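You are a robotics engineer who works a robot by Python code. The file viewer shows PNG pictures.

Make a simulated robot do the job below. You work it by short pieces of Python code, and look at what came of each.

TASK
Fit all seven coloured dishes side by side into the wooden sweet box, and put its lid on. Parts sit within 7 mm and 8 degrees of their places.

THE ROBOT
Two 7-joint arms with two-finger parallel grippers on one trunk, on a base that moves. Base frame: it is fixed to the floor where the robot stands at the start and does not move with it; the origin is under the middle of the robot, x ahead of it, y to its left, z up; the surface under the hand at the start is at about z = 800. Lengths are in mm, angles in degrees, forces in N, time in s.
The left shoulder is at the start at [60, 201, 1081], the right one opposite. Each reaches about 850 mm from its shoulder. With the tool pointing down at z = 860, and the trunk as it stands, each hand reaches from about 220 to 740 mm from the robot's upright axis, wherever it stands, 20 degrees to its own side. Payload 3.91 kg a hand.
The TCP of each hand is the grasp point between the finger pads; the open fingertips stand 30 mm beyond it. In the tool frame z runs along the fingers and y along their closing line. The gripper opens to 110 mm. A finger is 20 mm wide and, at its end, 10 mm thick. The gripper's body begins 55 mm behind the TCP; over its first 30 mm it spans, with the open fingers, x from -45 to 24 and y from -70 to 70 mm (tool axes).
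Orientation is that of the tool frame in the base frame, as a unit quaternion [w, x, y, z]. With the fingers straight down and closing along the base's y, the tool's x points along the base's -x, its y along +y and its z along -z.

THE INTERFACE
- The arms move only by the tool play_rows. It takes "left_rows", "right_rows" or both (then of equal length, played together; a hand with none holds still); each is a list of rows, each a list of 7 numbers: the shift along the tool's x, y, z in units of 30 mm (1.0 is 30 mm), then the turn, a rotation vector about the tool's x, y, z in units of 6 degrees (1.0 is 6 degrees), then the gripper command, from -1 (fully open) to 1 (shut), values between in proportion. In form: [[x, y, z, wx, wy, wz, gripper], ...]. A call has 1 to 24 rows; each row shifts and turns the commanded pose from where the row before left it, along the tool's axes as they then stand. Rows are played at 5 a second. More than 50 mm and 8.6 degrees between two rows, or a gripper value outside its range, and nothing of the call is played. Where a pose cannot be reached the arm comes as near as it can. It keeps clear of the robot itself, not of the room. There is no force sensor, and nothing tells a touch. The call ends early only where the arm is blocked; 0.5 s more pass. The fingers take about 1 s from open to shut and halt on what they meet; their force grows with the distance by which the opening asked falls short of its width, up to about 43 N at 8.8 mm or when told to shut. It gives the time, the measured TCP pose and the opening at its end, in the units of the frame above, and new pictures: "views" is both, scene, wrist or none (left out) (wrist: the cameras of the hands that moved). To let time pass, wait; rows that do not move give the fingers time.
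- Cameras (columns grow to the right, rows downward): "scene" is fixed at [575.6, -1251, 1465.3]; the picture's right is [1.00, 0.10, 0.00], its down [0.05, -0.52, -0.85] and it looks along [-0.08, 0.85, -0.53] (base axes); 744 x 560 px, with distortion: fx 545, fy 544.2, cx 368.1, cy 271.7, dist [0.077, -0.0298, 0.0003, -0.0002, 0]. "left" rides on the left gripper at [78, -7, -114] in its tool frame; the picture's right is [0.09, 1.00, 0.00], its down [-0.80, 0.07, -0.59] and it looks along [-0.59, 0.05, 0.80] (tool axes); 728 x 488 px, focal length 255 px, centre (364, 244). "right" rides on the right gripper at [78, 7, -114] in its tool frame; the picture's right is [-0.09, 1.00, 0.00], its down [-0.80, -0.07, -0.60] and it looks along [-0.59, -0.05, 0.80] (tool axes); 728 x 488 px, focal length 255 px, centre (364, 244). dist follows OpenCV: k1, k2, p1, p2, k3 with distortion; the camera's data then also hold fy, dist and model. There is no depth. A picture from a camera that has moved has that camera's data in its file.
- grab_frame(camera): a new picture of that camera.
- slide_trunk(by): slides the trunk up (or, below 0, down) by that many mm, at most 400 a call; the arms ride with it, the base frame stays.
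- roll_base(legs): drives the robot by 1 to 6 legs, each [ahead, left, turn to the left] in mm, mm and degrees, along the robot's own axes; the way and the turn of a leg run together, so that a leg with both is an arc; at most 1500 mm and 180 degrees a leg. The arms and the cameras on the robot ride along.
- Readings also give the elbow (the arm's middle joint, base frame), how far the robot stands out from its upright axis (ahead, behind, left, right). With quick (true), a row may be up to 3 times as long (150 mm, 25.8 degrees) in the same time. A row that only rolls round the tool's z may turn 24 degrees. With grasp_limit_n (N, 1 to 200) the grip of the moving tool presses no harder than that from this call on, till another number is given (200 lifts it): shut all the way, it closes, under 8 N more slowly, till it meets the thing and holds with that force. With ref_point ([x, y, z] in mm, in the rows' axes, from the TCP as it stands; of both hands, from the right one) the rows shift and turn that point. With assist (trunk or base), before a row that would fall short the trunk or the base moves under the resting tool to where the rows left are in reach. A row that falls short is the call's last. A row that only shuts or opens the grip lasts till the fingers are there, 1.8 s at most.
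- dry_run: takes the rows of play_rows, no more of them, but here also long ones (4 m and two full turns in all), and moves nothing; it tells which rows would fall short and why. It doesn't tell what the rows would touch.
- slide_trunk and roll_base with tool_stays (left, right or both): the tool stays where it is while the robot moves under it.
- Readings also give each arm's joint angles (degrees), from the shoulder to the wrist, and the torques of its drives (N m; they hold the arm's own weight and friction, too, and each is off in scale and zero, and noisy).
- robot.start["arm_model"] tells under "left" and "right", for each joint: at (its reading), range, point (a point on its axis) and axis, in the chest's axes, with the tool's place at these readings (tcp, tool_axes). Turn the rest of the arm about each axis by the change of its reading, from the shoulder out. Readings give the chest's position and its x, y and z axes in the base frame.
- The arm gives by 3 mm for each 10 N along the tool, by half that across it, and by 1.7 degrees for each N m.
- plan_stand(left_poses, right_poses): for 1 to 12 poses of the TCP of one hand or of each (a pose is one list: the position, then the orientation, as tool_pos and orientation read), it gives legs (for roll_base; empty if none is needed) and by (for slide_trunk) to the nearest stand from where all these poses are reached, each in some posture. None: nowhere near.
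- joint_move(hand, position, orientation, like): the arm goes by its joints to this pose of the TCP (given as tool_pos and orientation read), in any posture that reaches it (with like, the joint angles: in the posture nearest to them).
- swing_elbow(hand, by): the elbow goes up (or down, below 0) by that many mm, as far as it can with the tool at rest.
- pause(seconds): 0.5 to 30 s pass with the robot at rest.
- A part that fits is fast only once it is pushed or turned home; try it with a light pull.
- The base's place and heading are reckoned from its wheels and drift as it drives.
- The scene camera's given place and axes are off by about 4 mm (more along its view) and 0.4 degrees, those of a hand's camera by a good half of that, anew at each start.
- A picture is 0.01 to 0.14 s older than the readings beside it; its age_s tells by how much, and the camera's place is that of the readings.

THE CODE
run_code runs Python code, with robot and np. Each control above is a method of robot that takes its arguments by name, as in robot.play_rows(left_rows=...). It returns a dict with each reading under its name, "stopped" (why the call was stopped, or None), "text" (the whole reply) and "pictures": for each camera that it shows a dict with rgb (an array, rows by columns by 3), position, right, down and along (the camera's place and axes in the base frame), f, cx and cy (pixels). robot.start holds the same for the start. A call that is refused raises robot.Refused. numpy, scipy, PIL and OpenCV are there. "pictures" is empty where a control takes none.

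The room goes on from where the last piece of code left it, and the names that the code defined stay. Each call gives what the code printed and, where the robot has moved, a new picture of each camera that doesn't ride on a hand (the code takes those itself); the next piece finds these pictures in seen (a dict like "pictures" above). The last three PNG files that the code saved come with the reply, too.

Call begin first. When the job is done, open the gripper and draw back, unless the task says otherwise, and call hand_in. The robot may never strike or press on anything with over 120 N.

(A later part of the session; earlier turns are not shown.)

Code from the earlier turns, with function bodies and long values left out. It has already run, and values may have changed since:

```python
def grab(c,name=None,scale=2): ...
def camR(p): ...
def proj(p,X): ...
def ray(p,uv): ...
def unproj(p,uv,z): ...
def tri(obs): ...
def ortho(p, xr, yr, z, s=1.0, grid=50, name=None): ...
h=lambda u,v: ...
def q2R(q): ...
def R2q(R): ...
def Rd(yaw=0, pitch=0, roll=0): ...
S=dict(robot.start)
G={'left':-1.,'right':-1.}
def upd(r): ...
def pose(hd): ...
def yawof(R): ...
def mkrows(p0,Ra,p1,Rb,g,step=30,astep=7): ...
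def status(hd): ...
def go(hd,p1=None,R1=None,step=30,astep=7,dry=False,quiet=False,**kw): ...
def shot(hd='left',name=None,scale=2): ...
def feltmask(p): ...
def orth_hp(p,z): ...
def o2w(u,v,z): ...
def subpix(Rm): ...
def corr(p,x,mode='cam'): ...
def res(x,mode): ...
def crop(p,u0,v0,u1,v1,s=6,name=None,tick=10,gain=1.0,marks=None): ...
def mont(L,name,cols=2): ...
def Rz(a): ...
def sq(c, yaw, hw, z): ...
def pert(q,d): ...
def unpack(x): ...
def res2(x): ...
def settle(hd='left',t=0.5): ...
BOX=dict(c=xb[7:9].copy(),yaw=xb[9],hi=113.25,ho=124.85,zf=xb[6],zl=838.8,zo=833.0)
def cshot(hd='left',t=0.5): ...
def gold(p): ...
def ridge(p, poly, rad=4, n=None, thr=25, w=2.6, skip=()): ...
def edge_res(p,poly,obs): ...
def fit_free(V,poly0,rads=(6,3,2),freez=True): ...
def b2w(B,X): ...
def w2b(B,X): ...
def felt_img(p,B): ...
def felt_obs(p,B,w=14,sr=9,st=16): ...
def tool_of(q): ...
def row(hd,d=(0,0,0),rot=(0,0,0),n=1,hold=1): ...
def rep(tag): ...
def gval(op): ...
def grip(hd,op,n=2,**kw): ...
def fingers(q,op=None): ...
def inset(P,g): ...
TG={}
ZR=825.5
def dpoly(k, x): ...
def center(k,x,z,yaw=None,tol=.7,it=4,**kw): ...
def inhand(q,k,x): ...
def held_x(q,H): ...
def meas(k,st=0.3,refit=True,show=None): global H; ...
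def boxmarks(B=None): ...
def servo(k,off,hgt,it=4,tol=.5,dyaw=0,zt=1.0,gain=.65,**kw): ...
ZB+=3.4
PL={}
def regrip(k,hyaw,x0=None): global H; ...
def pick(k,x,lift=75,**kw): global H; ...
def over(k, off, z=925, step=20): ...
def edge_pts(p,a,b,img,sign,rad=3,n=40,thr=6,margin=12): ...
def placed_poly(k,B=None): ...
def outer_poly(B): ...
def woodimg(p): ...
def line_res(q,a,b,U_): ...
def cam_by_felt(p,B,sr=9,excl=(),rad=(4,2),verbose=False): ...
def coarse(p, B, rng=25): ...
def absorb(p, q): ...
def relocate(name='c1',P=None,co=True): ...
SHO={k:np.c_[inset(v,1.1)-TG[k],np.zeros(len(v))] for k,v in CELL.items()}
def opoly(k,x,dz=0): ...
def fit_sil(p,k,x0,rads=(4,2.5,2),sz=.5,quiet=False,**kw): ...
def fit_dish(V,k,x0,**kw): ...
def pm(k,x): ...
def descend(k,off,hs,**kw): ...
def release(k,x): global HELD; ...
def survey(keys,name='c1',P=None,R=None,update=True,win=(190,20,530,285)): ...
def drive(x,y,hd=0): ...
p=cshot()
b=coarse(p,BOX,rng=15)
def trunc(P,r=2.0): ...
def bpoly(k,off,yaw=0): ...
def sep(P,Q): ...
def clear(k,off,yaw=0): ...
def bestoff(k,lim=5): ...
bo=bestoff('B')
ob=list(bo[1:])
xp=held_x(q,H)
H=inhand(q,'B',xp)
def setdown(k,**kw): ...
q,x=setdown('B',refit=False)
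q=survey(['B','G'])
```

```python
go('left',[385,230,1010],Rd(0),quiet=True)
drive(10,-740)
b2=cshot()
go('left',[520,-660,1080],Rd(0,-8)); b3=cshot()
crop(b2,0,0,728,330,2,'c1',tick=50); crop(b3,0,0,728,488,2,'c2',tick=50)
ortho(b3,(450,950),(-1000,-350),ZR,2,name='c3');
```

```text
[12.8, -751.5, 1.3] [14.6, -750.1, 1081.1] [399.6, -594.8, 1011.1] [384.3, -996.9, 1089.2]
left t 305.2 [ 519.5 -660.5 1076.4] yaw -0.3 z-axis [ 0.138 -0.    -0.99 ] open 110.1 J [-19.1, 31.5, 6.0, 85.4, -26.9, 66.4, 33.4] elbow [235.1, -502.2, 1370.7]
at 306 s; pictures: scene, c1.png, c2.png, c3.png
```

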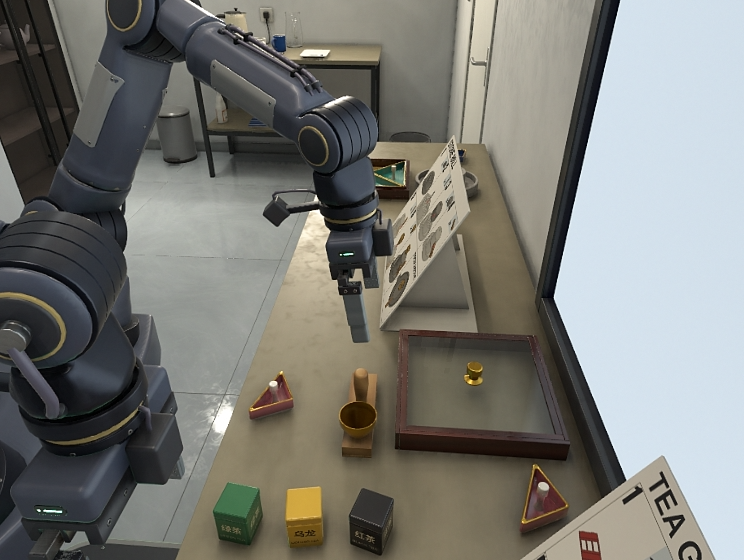

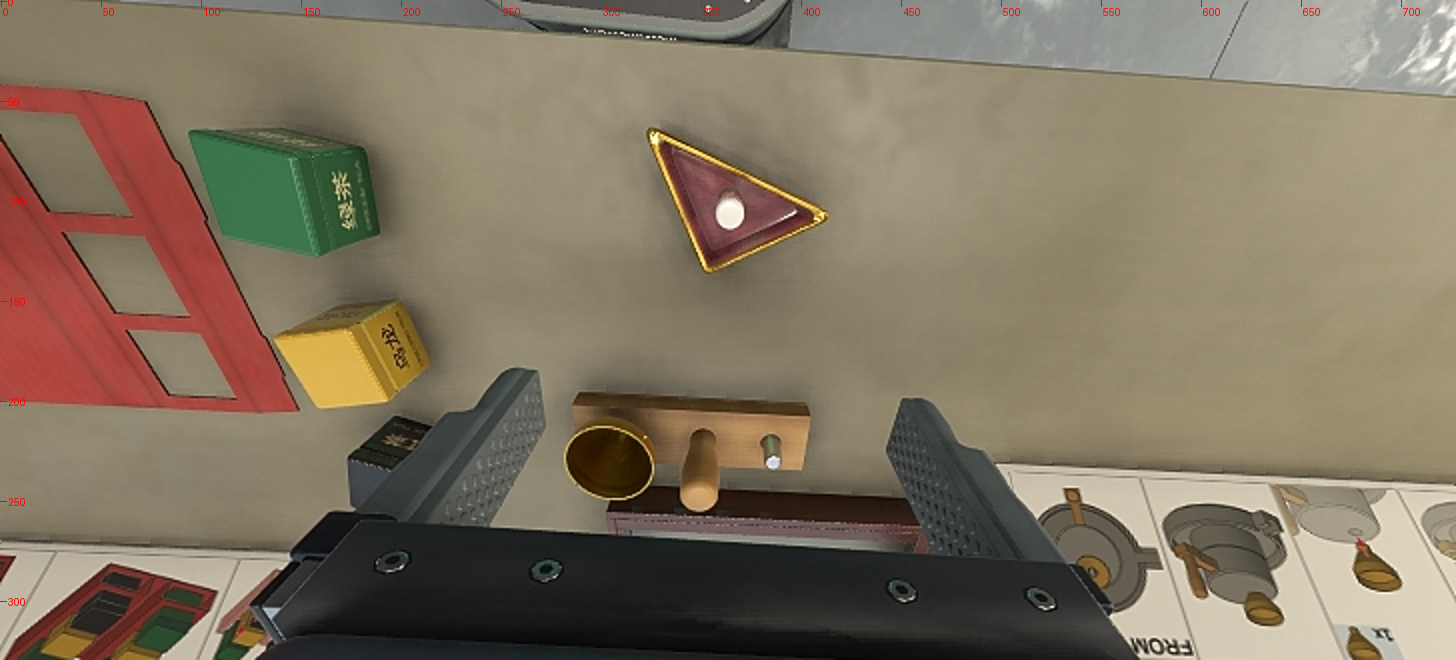

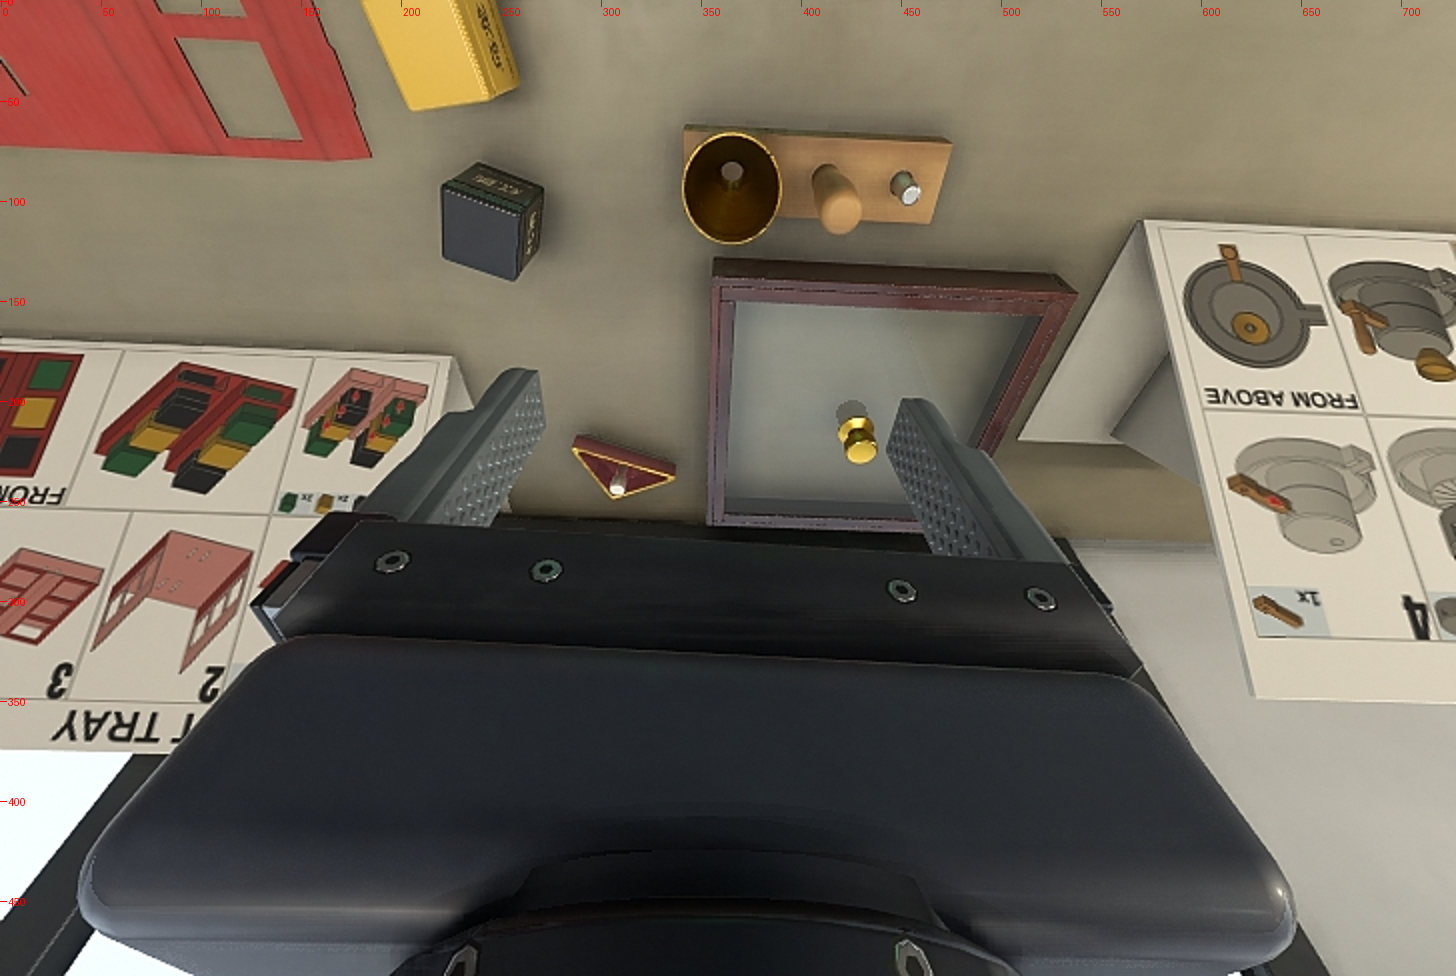

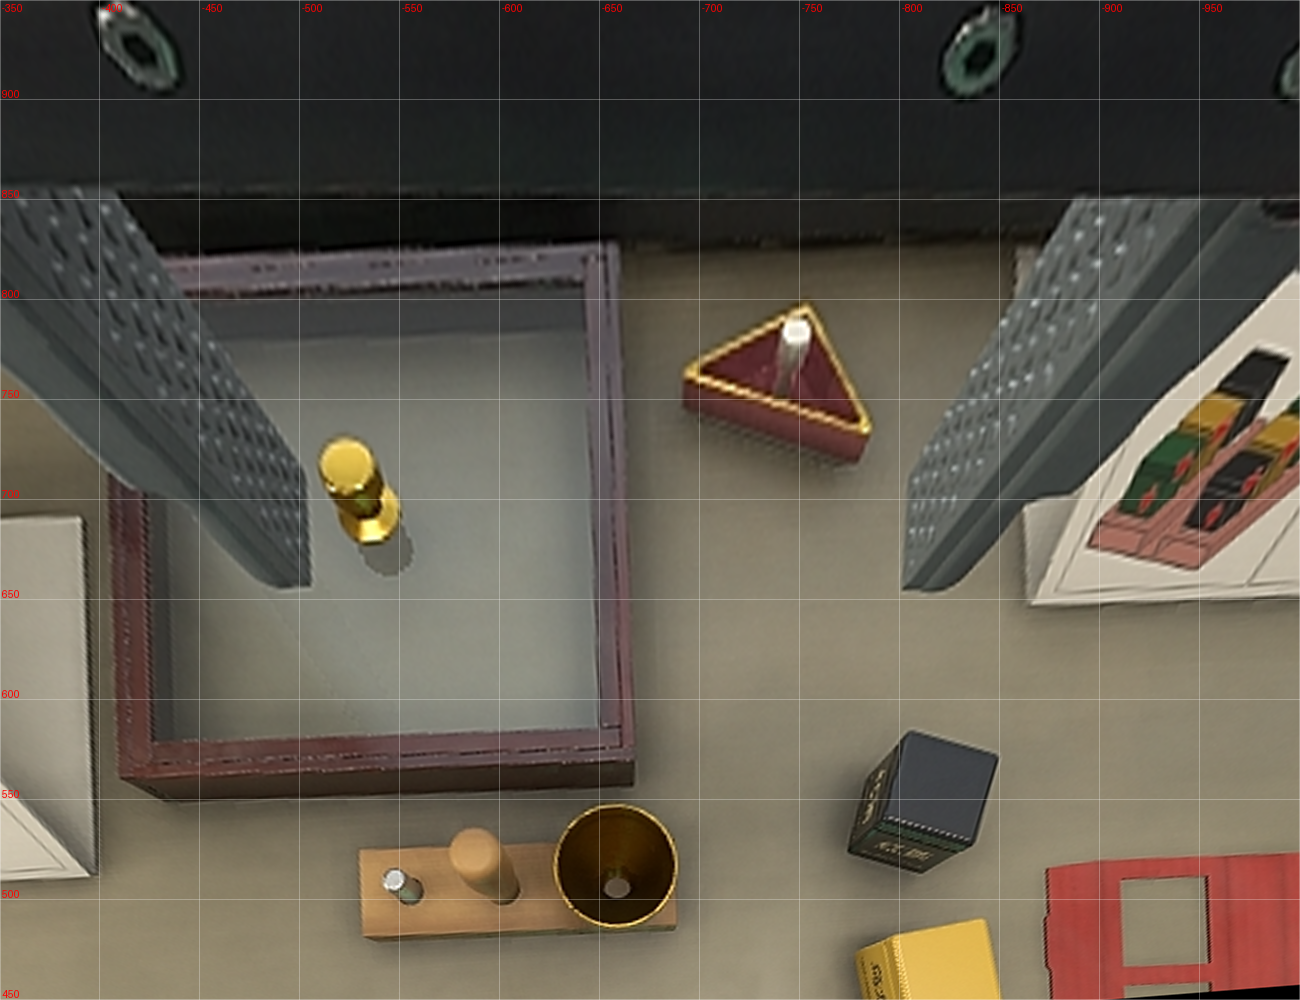

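```python
V=unproj(b2,[(326,64.5),(413.5,107.5),(354,135)],ZR); c=V.mean(0); ap=np.degrees(np.arctan2(*(V[2]-c)[[1,0]])); print(c,ap)
x1=fit_dish(b2,'P1',[c[0],c[1],ZR,ap+90],rads=(4,3,2))
G['left']=gval(34)
go('left',[400,-610,1020],Rd(20),quiet=True)
go('left',[x1[0],x1[1],960],Rd(70),quiet=True)
go('left',[x1[0],x1[1],900],Rd(70))
x1=pick('P1',x1,lift=115); HELD='P1'
```

```text
[ 363.4615891  -594.37177597  825.5       ] -16.983629208813248
P1 fit [ 364.   -595.08  822.29   73.34] n/edge [[33, 23, 23]] mad 0.06
left t 310.7 [ 364.9 -594.6  896.8] yaw 70.2 z-axis [ 0.004  0.001 -1.   ] open 34.1 J [-22.3, 31.6, -13.8, 125.6, -26.3, 29.5, 103.2] elbow [230.6, -511.3, 1374.0]
pick [ 363.4 -595.1  823.5   73.3] err [ -1.8  -0.5 -37.1] tilt [0.  0.3]
pick [ 364.7 -595.1  824.1   73.5] err [ 0.9  0.7 -1.1] tilt [-0.02  0.28]
pick [ 364.7 -595.1  824.1   73.5] err [ 0.9  0.7 -1.1] tilt [-0.02  0.28]
pick [ 364.1 -594.7  824.8   73.5] err [ 0.2 -1.2  0.7] tilt [-0.02  0.31]
pick [ 364.1 -595.2  824.8   73.5] err [0.3 0.3 1.1] tilt [0.01 0.29]
opening 12.6
P1 fit [ 365.16 -595.73  824.76   73.31] n/edge [[14, 23, 9]] mad 0.12
H [ 0.5 -0.6 34.9]
slip [ 0.07 -0.25 -0.01 -0.37] tilt [0.01 0.03]
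left t 321.5 [ 362.7 -595.9  975.3] yaw 70.0 z-axis [-0.001  0.002 -1.   ] open 12.6 J [-24.5, 19.0, -10.0, 122.7, -22.8, 46.2, 101.1] elbow [164.2, -479.1, 1396.6]
at 322 s; pictures: scene, m.png
```

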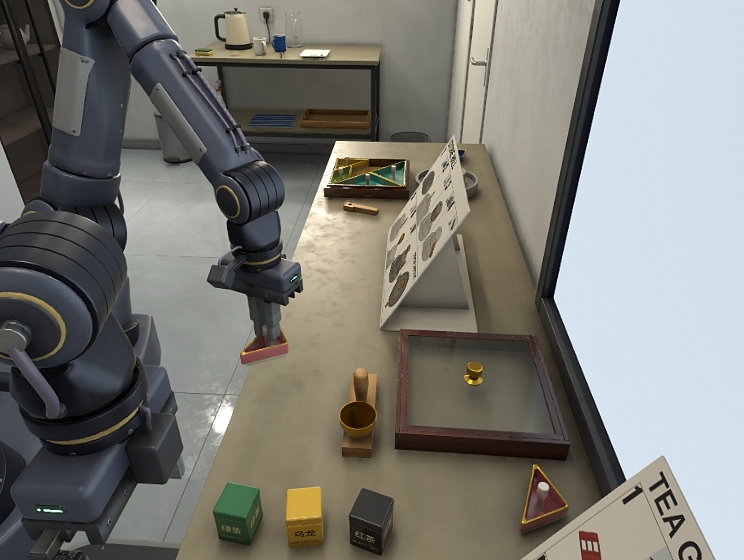

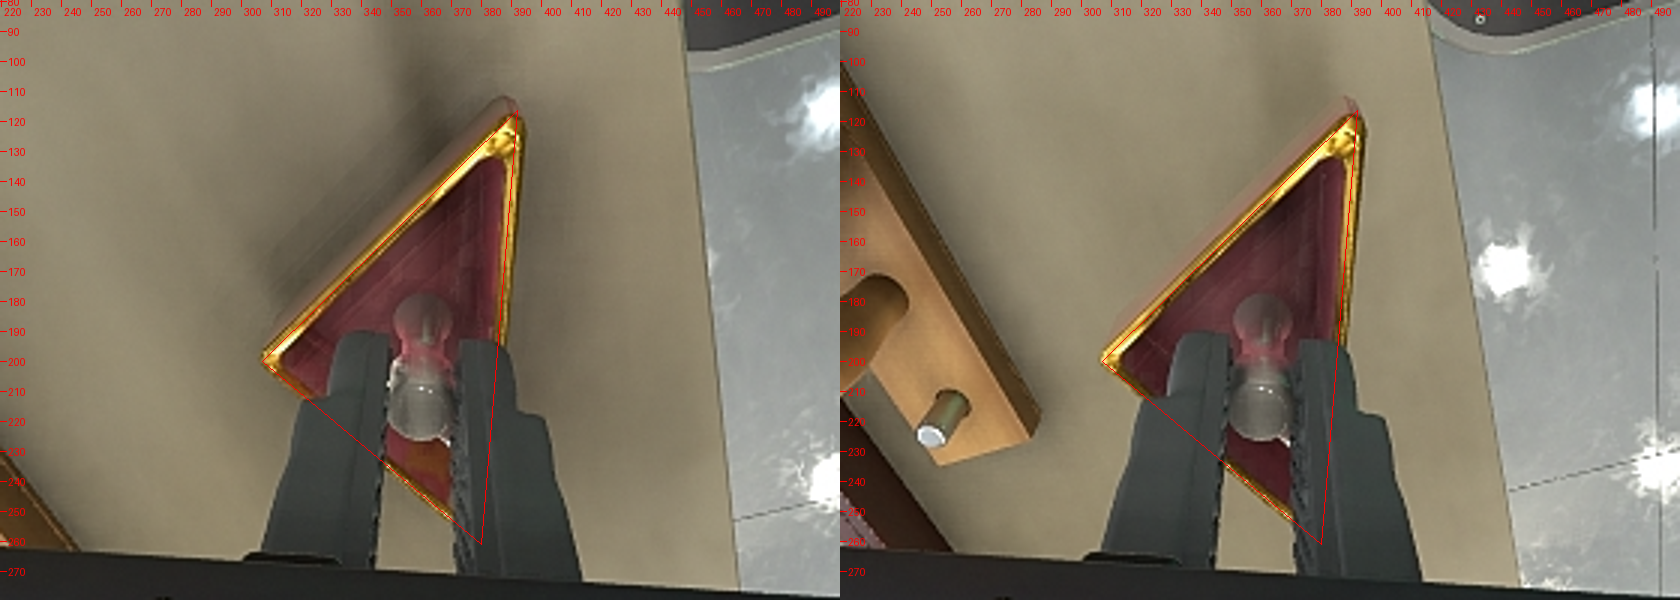

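```python
go('left',[400,-590,975],Rd(0),step=20,astep=6,quiet=True)
qa=cshot(); xp=held_x(qa,H); xa_=fit_dish(qa,'P1',xp[:4],sz=.3,rads=(3,2)); xs=fit_sil(qa,'P1',xp[:4],sz=.3,rads=(3,2))
print(inhand(qa,'P1',xa_)[0].round(2),inhand(qa,'P1',xs)[0].round(2),xp.round(2))
crop(qa,290,100,420,270,7,'c2',marks=[(opoly('P1',xa_),'blue'),(opoly('P1',xs),'red')])
drive(0,170)
over('P1',[-20,-20],z=965)
p=cshot(); b=coarse(p,BOX,rng=18); print(b)
BOX['c']=BOX['c']+b[1:3]; BOX['yaw']=BOX['yaw']+b[3]
for i in range(2):
    q,d,n=cam_by_felt(p,BOX,verbose=True); absorb(p,q); print(d.round(2))
crop(p,100,0,630,300,3,'c1',tick=50,marks=boxmarks()+[(placed_poly(j),'magenta') for j in PL])
```

```text
P1 fit [ 399.34 -589.37  939.66    2.68] n/edge [[13, 19, 10]] mad 0.2
code31:11: RuntimeWarning: invalid value encountered in divide
  uv=proj(q,[a,b]); d=uv[1]-uv[0]; d/=np.linalg.norm(d); return (U_-uv[0])@np.array([-d[1],d[0]])
P1 sil [ 399.52 -589.09  938.29    3.04] [(0, 17), (2, 17)] 20 0.14
[ 0.87 -0.22 34.91] [ 0.7   0.05 36.28] [ 399.71 -589.73  939.65    3.18    0.02   -0.4 ]
[17.5, 187.5, -1.2] [19.7, 187.3, 1080.4] [411.3, 337.1, 974.6] [382.7, -69.4, 1089.6]
left t 331.4 [448.5 449.4 965.1] yaw -0.8 z-axis [ 0.004 -0.002 -1.   ] open 12.6 J [3.8, 22.4, -1.5, 108.5, -25.5, 49.8, 11.6] elbow [214.2, 498.8, 1369.4]
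(np.float32(0.4307344), np.float64(-7.5), np.float64(7.5), np.float64(1.5))
felt 67 edges [(0, 31, np.float64(0.21)), (3, 15, np.float64(-0.2))] rims [18, 0, 13, 20]
[-1.48 -1.11  0.66  0.   -0.02  1.09]
felt 65 edges [(0, 31, np.float64(0.2)), (3, 15, np.float64(-0.21))] rims [18, 0, 12, 20]
[-0.12  0.    0.71  0.   -0.02 -0.02]
at 332 s; pictures: scene, c2.png, c1.png
```

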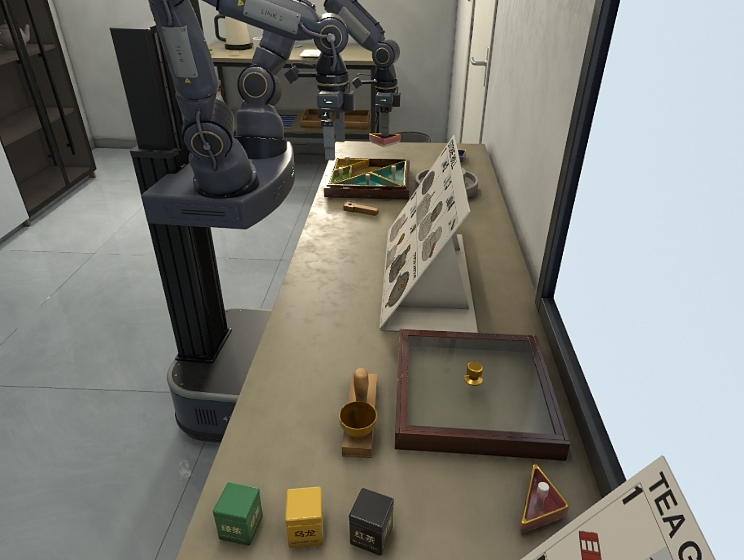

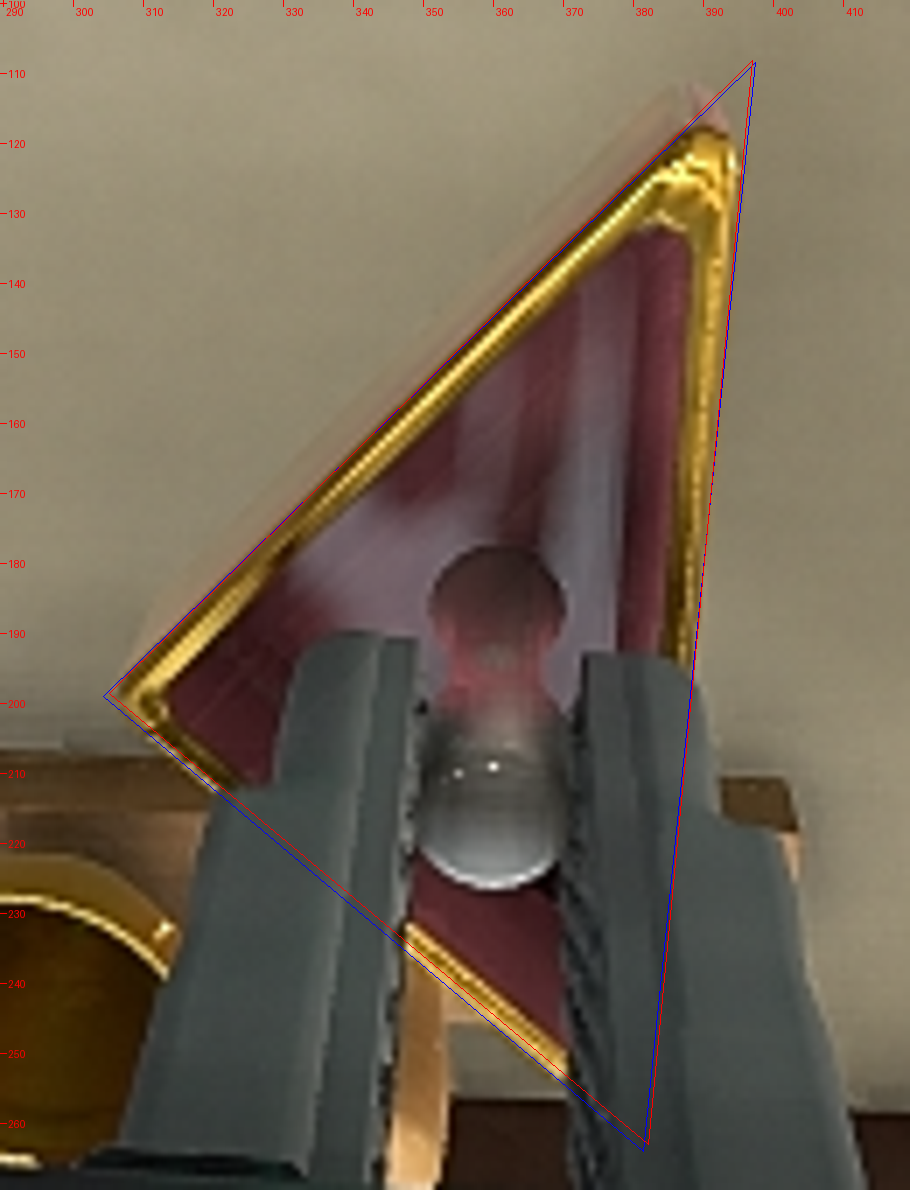

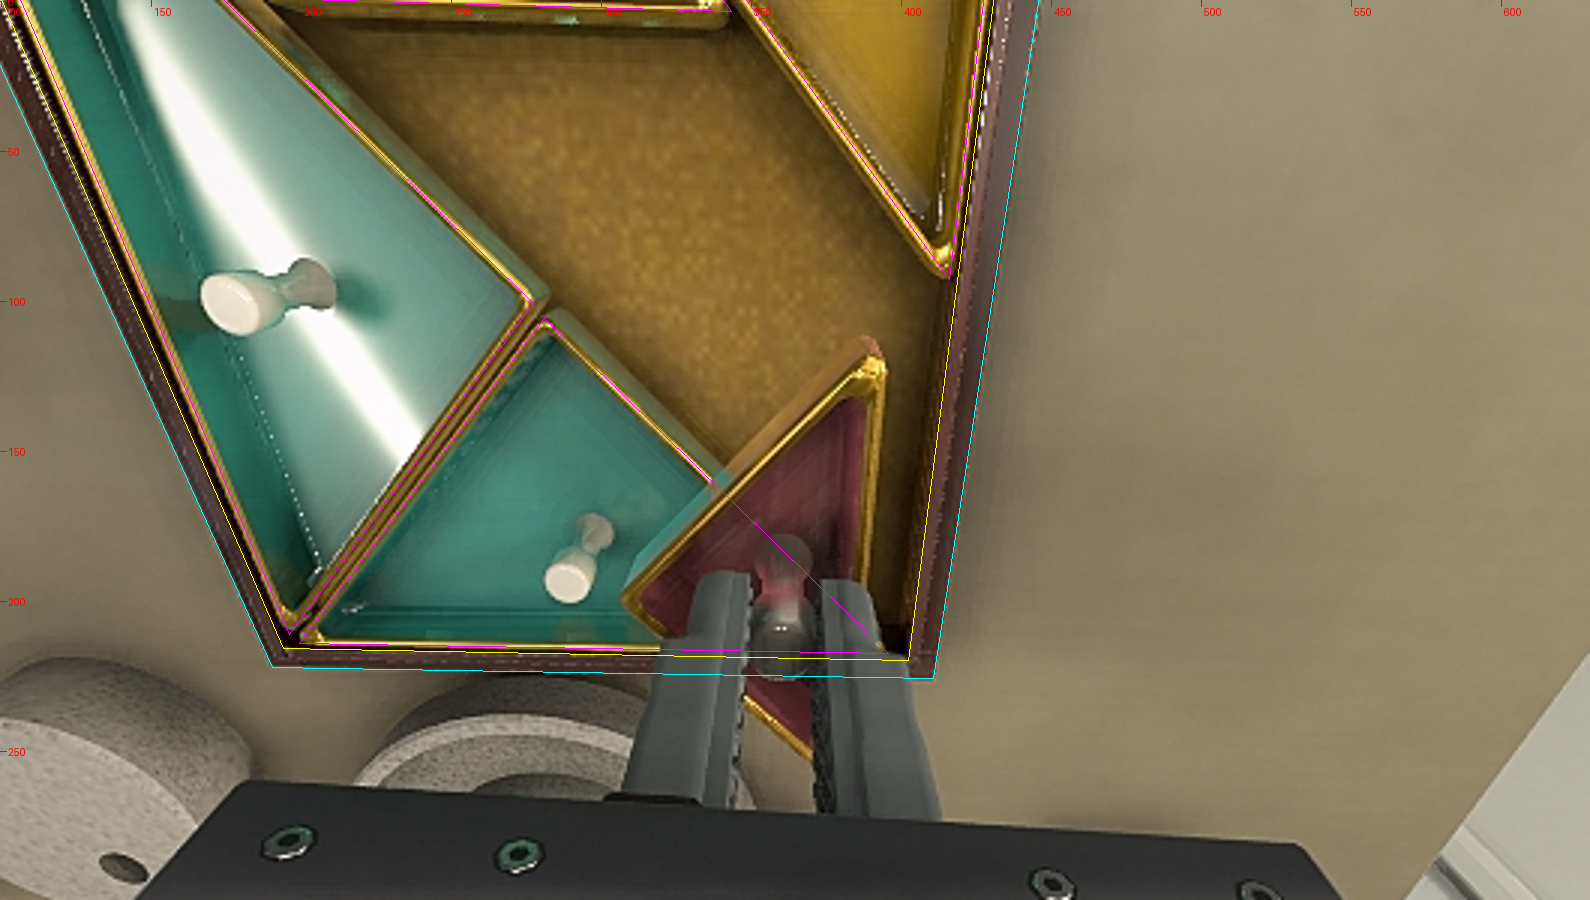

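```python
H=inhand(qa,'P1',np.r_[(xs+xa_)/2,xp[4:]])
bo=bestoff('P1',7); print(bo,clear('P1',bo[1:]),clear('P1',(2.5,.5))); ob=list(bo[1:])
over('P1',ob,z=925)
q,x=servo('P1',ob,32,it=3,refit=False,tol=.7)
A=crop(q,230,40,500,280,3,tick=50,marks=pm('P1',x))
q,x,ok=descend('P1',ob,[28,24,20,12,3],refit=False)
B=crop(q,230,40,500,280,3,tick=50,marks=[(opoly('P1',x[:4]),'red')]); mont([A,B],'m')
```

```text
(5.45, np.float64(-6.75), np.float64(-4.5)) {'+y': 5.45, 'A': 5.45, 'Y': 6.42} {'+x': 3.13, '+y': 0.45, 'A': 2.45}
left t 332.8 [454.3 472.  923.2] yaw -0.3 z-axis [-0.004 -0.002 -1.   ] open 12.6 J [7.7, 27.5, -3.3, 107.9, -26.4, 44.1, 8.9] elbow [239.5, 504.6, 1356.6]
P1 nfelt 82 dcam [-0.6 -0.2  0.7 -0.  -0.  -0. ] | dish-target [-6.57 -5.35]  above floor 52.1  yaw -0.19 tilt [-0.23  0.32] | slip [0. 0. 0. 0.]
P1 nfelt 70 dcam [ 0.   0.1  0.5 -0.1  0.   0.1] | dish-target [-8.58 -4.72]  above floor 33.5  yaw -0.16 tilt [-0.23  0.26] | slip [0. 0. 0. 0.]
P1 nfelt 81 dcam [ 0.4 -0.6 -0.4 -0.  -0.  -0. ] | dish-target [-7.3  -4.37]  above floor 32.6  yaw 0.12 tilt [-0.05  0.46] | slip [0. 0. 0. 0.]
P1 nfelt 71 dcam [ 0.3 -0.8 -0.4  0.  -0.  -0. ] | dish-target [-7.38 -4.39]  above floor 32.7  yaw 0.13 tilt [-0.01  0.44] | slip [0. 0. 0. 0.]
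P1 nfelt 71 dcam [ 0.7 -0.3 -0.2  0.1  0.1  0. ] | dish-target [-6.59 -4.85]  above floor 27.1  yaw 0.10 tilt [0.02 0.52] | slip [0. 0. 0. 0.]
P1 nfelt 76 dcam [ 0.6  0.   0.4  0.   0.2 -0. ] | dish-target [-6.48 -5.24]  above floor 24.8  yaw 0.08 tilt [-0.03  0.59] | slip [0. 0. 0. 0.]
P1 nfelt 73 dcam [ 0.4 -1.  -0.4  0.1  0.2 -0. ] | dish-target [-6.75 -4.29]  above floor 18.9  yaw 0.10 tilt [0.04 0.61] | slip [0. 0. 0. 0.]
P1 nfelt 70 dcam [ 1.7  0.7 -0.5  0.   0.3 -0.1] | dish-target [-7.75 -4.3 ]  above floor 11.9  yaw 0.04 tilt [0.01 0.73] | slip [0. 0. 0. 0.]
P1 nfelt 58 dcam [ 1.7  0.2 -0.   0.   0.3 -0. ] | dish-target [-5.95 -3.37]  above floor 3.8  yaw 0.09 tilt [-0.    0.73] | slip [0. 0. 0. 0.]
at 344 s; pictures: scene, m.png
```

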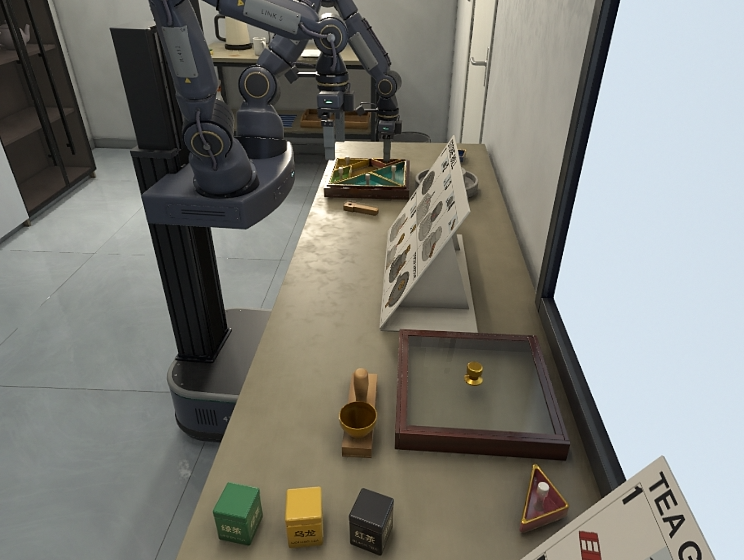

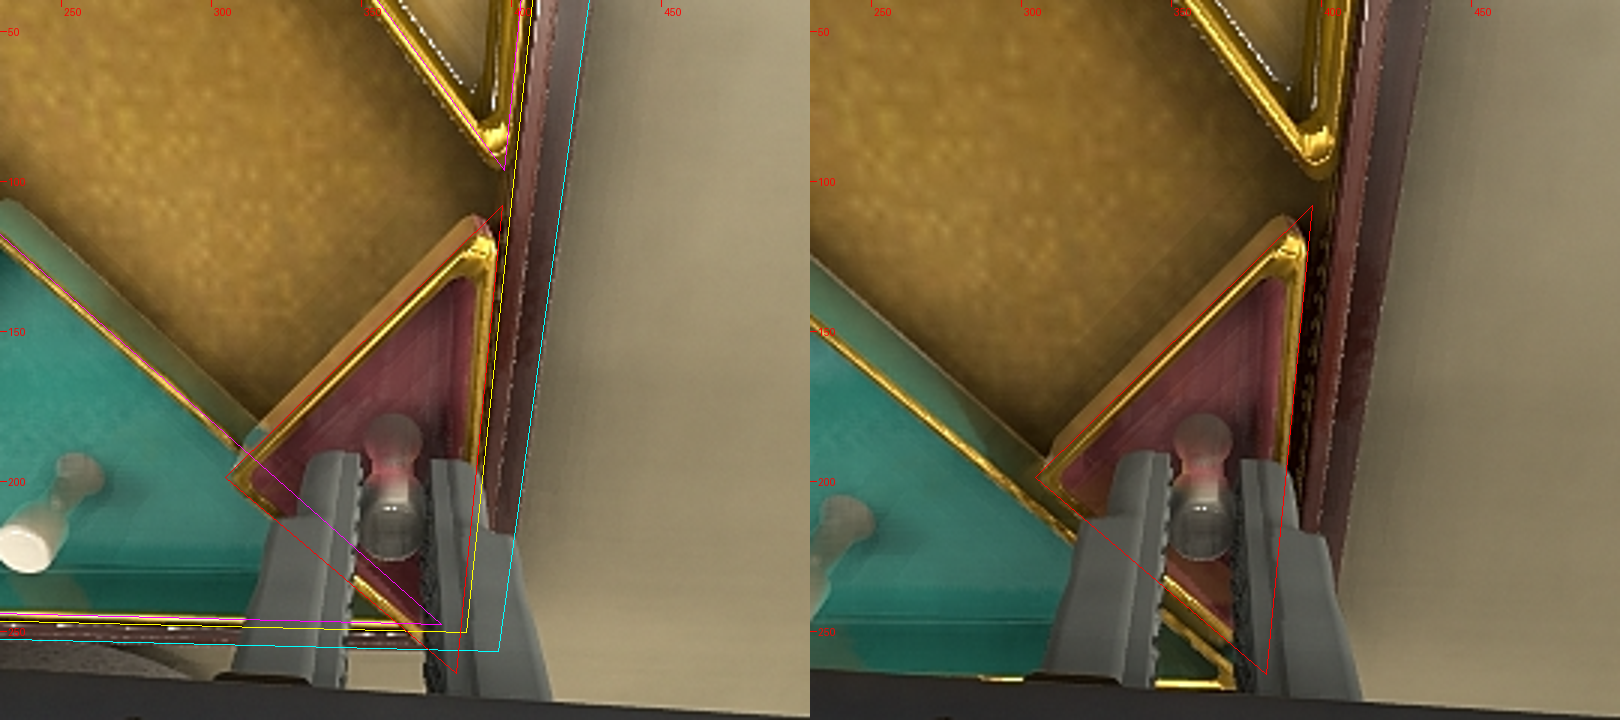

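```python
q,x=servo('P1',[1.8,.2],1.5,it=3,tol=.5,refit=False)
q,x=setdown('P1',refit=False)
release('P1',x); G['left']=-1
q=survey(['P1'],P=b2w(BOX,[15,30,975])[0],win=(170,0,530,285))
print(clear('P1',PL['P1'][:2]-TG['P1'],PL['P1'][3]))
```

```text
P1 nfelt 65 dcam [ 1.6  0.1  0.   0.   0.2 -0. ] | dish-target [-5.94 -3.35]  above floor 4.1  yaw 0.10 tilt [0.04 0.68] | slip [0. 0. 0. 0.]
P1 nfelt 59 dcam [ 1.  -0.7  0.1  0.   0.3 -0.1] | dish-target [ 1.68 -0.88]  above floor 1.8  yaw 0.09 tilt [0.09 0.23] | slip [0. 0. 0. 0.]
P1 nfelt 60 dcam [ 1.4  0.5  0.9  0.1  0.3 -0.2] | dish-target [ 0.55 -1.01]  above floor 1.9  yaw 0.06 tilt [0.1  0.29] | slip [0. 0. 0. 0.]
P1 nfelt 58 dcam [ 0.8  0.   0.7  0.   0.3 -0.1] | dish-target [1.77 0.44]  above floor 1.2  yaw 0.08 tilt [0.08 0.2 ] | slip [0. 0. 0. 0.]
P1 nfelt 58 dcam [ 0.7 -0.   0.6  0.   0.3 -0.1] | dish-target [1.73 0.42]  above floor 1.1  yaw 0.08 tilt [0.08 0.18] | slip [0. 0. 0. 0.]
P1 nfelt 54 dcam [ 1.7 -0.3  0.8 -0.   0.4 -0.1] | dish-target [1.67 0.37]  above floor 0.0  yaw 0.04 tilt [0.05 0.32] | slip [0. 0. 0. 0.]
opening 29.6
felt 66 edges [(0, 38, np.float64(0.08)), (2, 31, np.float64(-0.02)), (3, 29, np.float64(0.01))] rims [33, 32, 19, 29]
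[-0.24 -0.12  0.06 -0.03  0.04 -0.08]
P1 off [2.55 1.29] dz -4.2 yaw 0.54
{'+x': 3.23, '+y': -0.81, 'A': 2.74}
at 354 s; pictures: scene, c1.png
```

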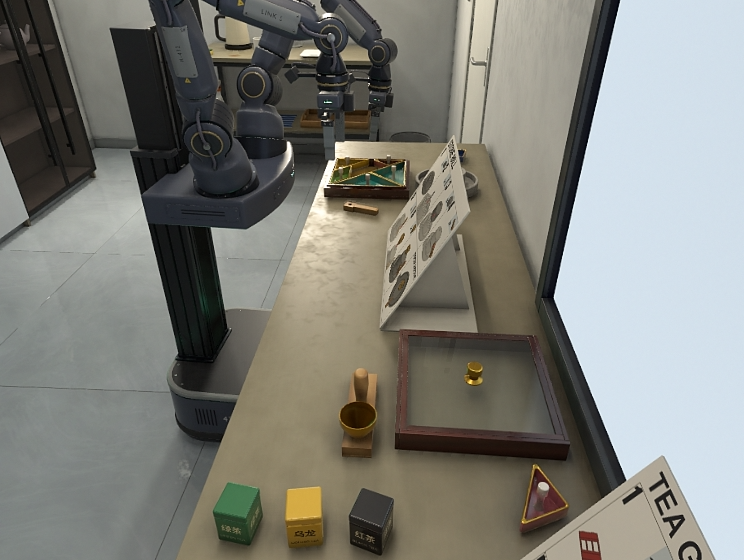

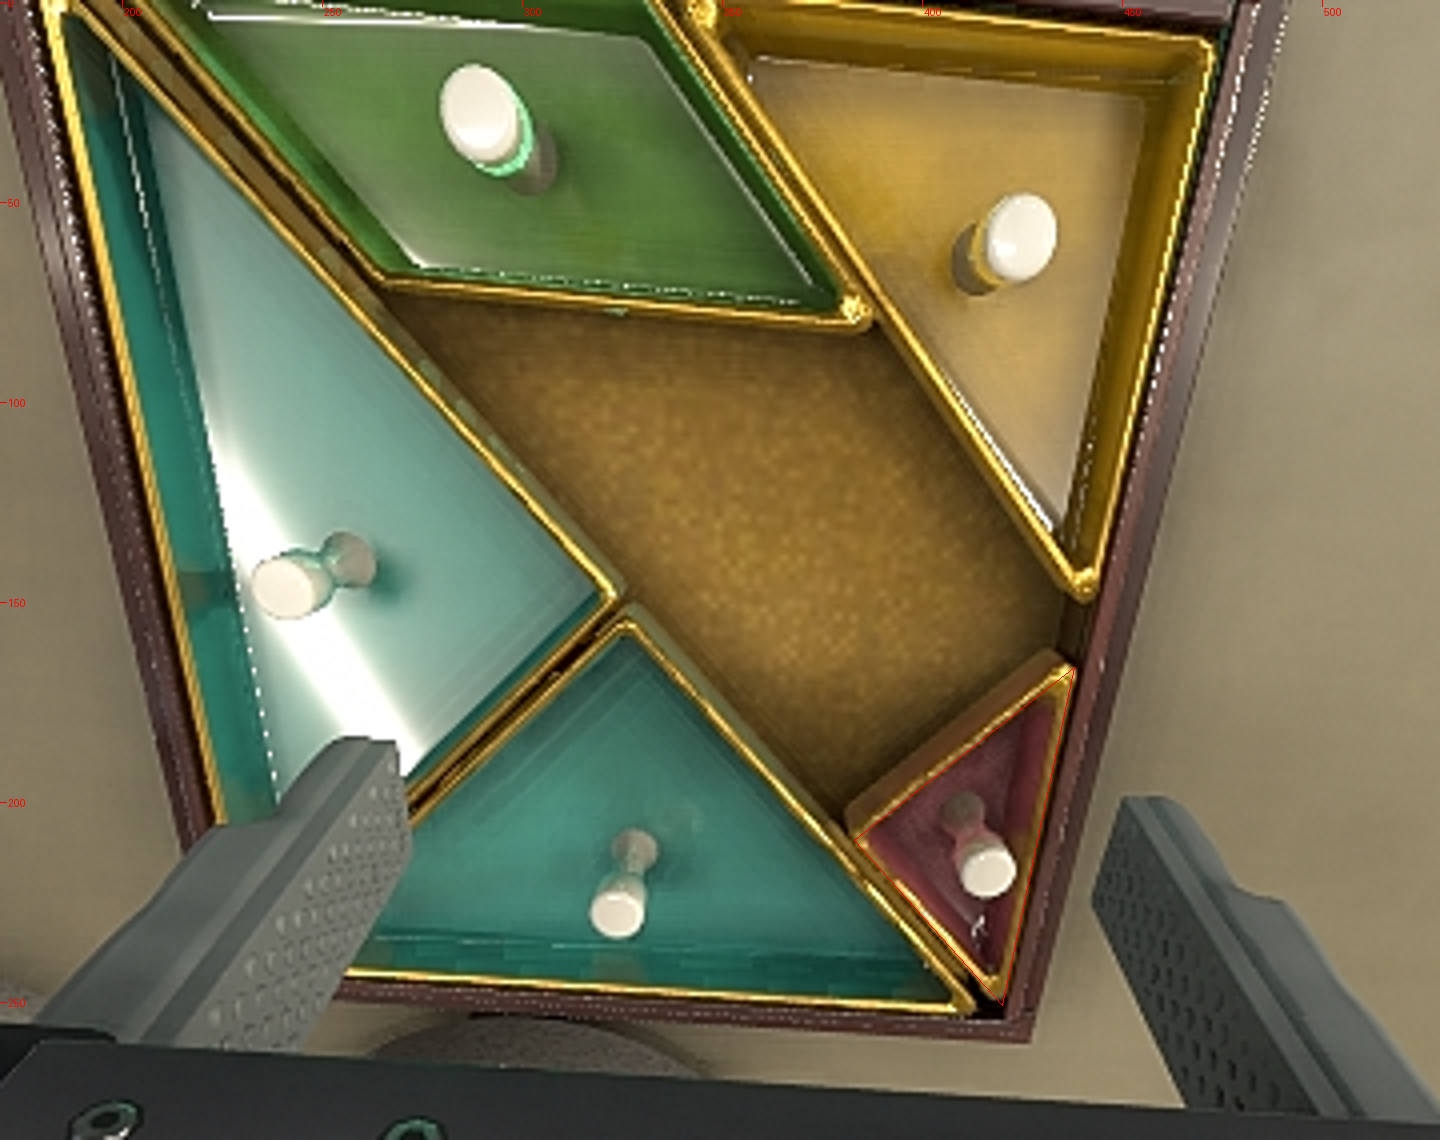

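```python
x=fit_dish(q,'P1',np.r_[b2w(BOX,[*(TG['P1']+[1.5,.3]),ZB])[0],BOX['yaw']],rads=(2,1.5),sz=.01); c=w2b(BOX,x[:3])[0]; PL['P1']=np.r_[c[:2],ZB,x[3]-BOX['yaw']]; print(PL['P1'][:2]-TG['P1'],PL['P1'][3])
bx,by,_=S['robot x, y, heading']
go('left',[bx+390,by+200,1040],Rd(0),quiet=True)
drive(0,-760)
bx,by,_=S['robot x, y, heading']
go('right',[bx+250,by-330,1080],Rd(0,0),dry=True)
go('right',[bx+250,by-330,1080],Rd(0,0))
r2=shot('right'); crop(r2,0,0,728,330,2,'c1',tick=50,gain=1.3)
ortho(r2,(-200,700),(-2000,-400),0,.8,grid=100,name='c2');
```

```text
P1 fit [459.5  477.41 836.8    3.5 ] n/edge [[26, 23, 19]] mad 0.3
[1.05931937 0.37188572] 0.8524287508061619
[15.5, -786.1, 0.2] [16.5, -787.8, 1079.7] [398.3, -582.3, 1038.3] [384.7, -1036.4, 1090.1]
every row is in reach
right t 361.3 [  266.3 -1114.8  1077.9] yaw -0.1 z-axis [ 0.002  0.008 -1.   ] open 110.2 J [-6.7, -19.1, -16.4, 124.1, -26.0, 72.7, -1.2] elbow [-34.2, -1109.9, 1376.9]
at 361 s; pictures: scene, c1.png, c2.png
```

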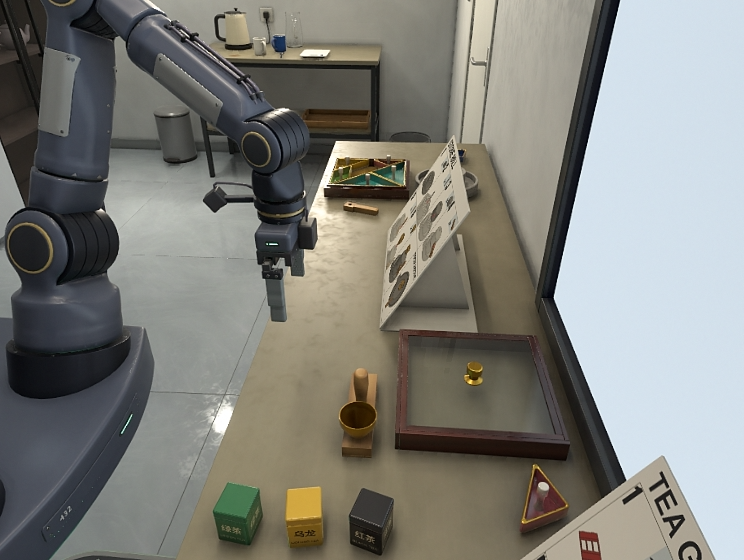

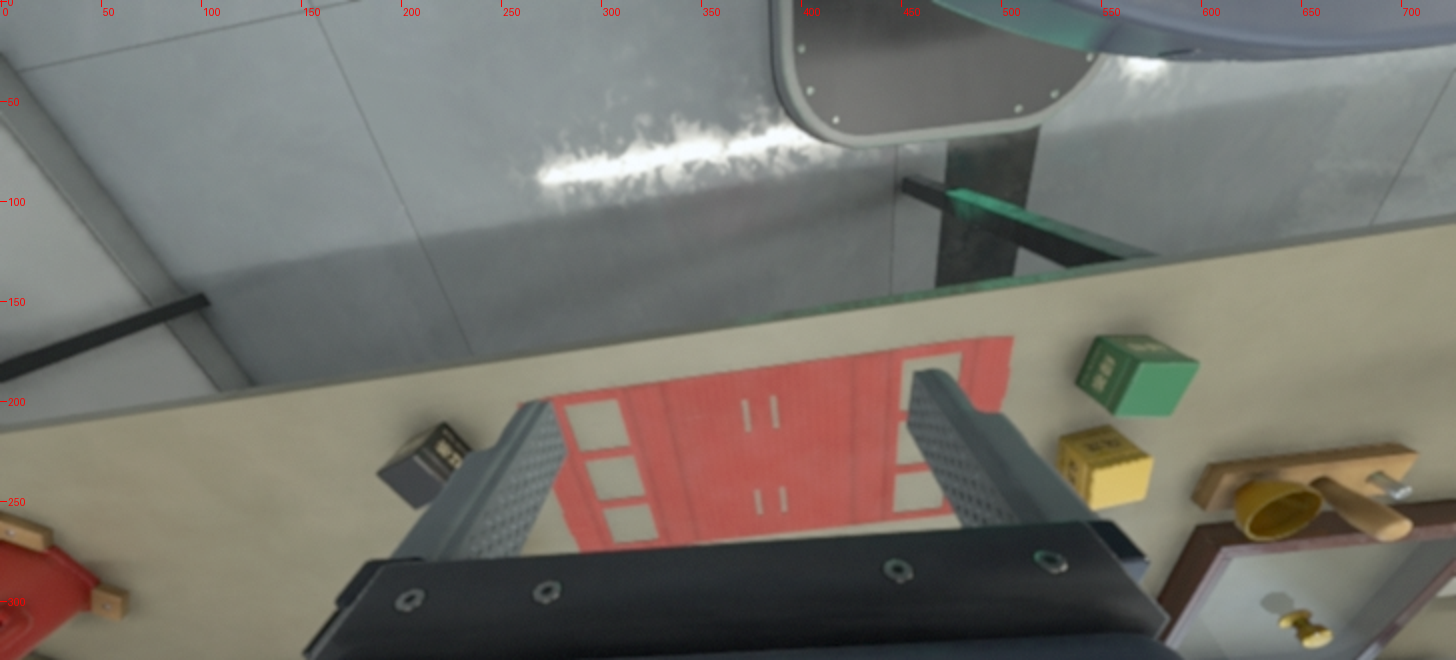

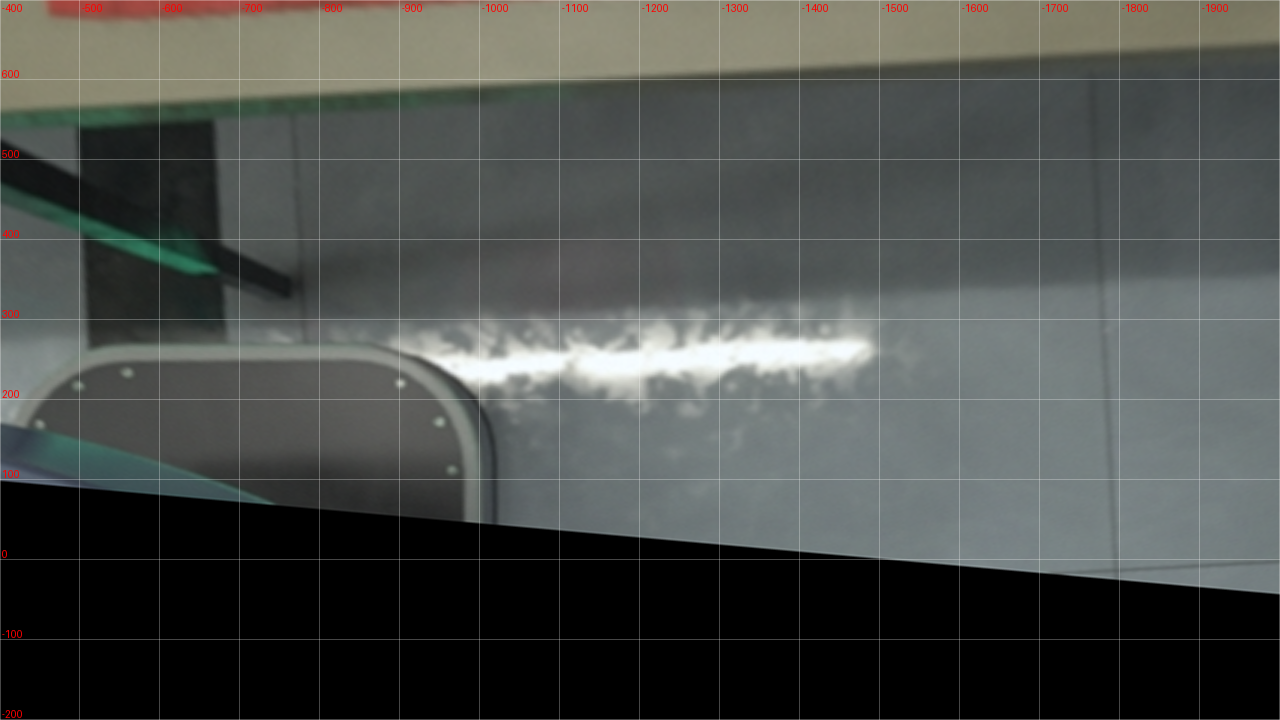

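```python
drive(10,-935,0)
drive(28,-935,-20)
go('left',[640,-745,1020],Rd(0,0),dry=True)
go('left',[640,-745,1020],Rd(0,0))
b4=cshot(); crop(b4,0,0,728,330,2,'c1',tick=50)
ortho(b4,(550,950),(-950,-450),ZR,2.5,name='c2');
```

```text
[7.9, -935.0, 0.3] [11.0, -937.2, 1079.9] [393.1, -731.6, 1039.3] [261.4, -1265.2, 1077.4]
[25.4, -939.8, -19.9] [29.4, -940.6, 1080.1] [458.4, -878.8, 1037.7] [152.6, -1336.2, 1077.5]
every row is in reach
left t 367.1 [ 641.6 -744.4 1021.6] yaw 0.2 z-axis [ 0.004 -0.002 -1.   ] open 109.6 J [10.9, 29.8, -7.6, 77.2, -16.5, 67.6, 8.1] elbow [354.7, -704.5, 1345.6]
at 368 s; pictures: scene, c1.png, c2.png
```

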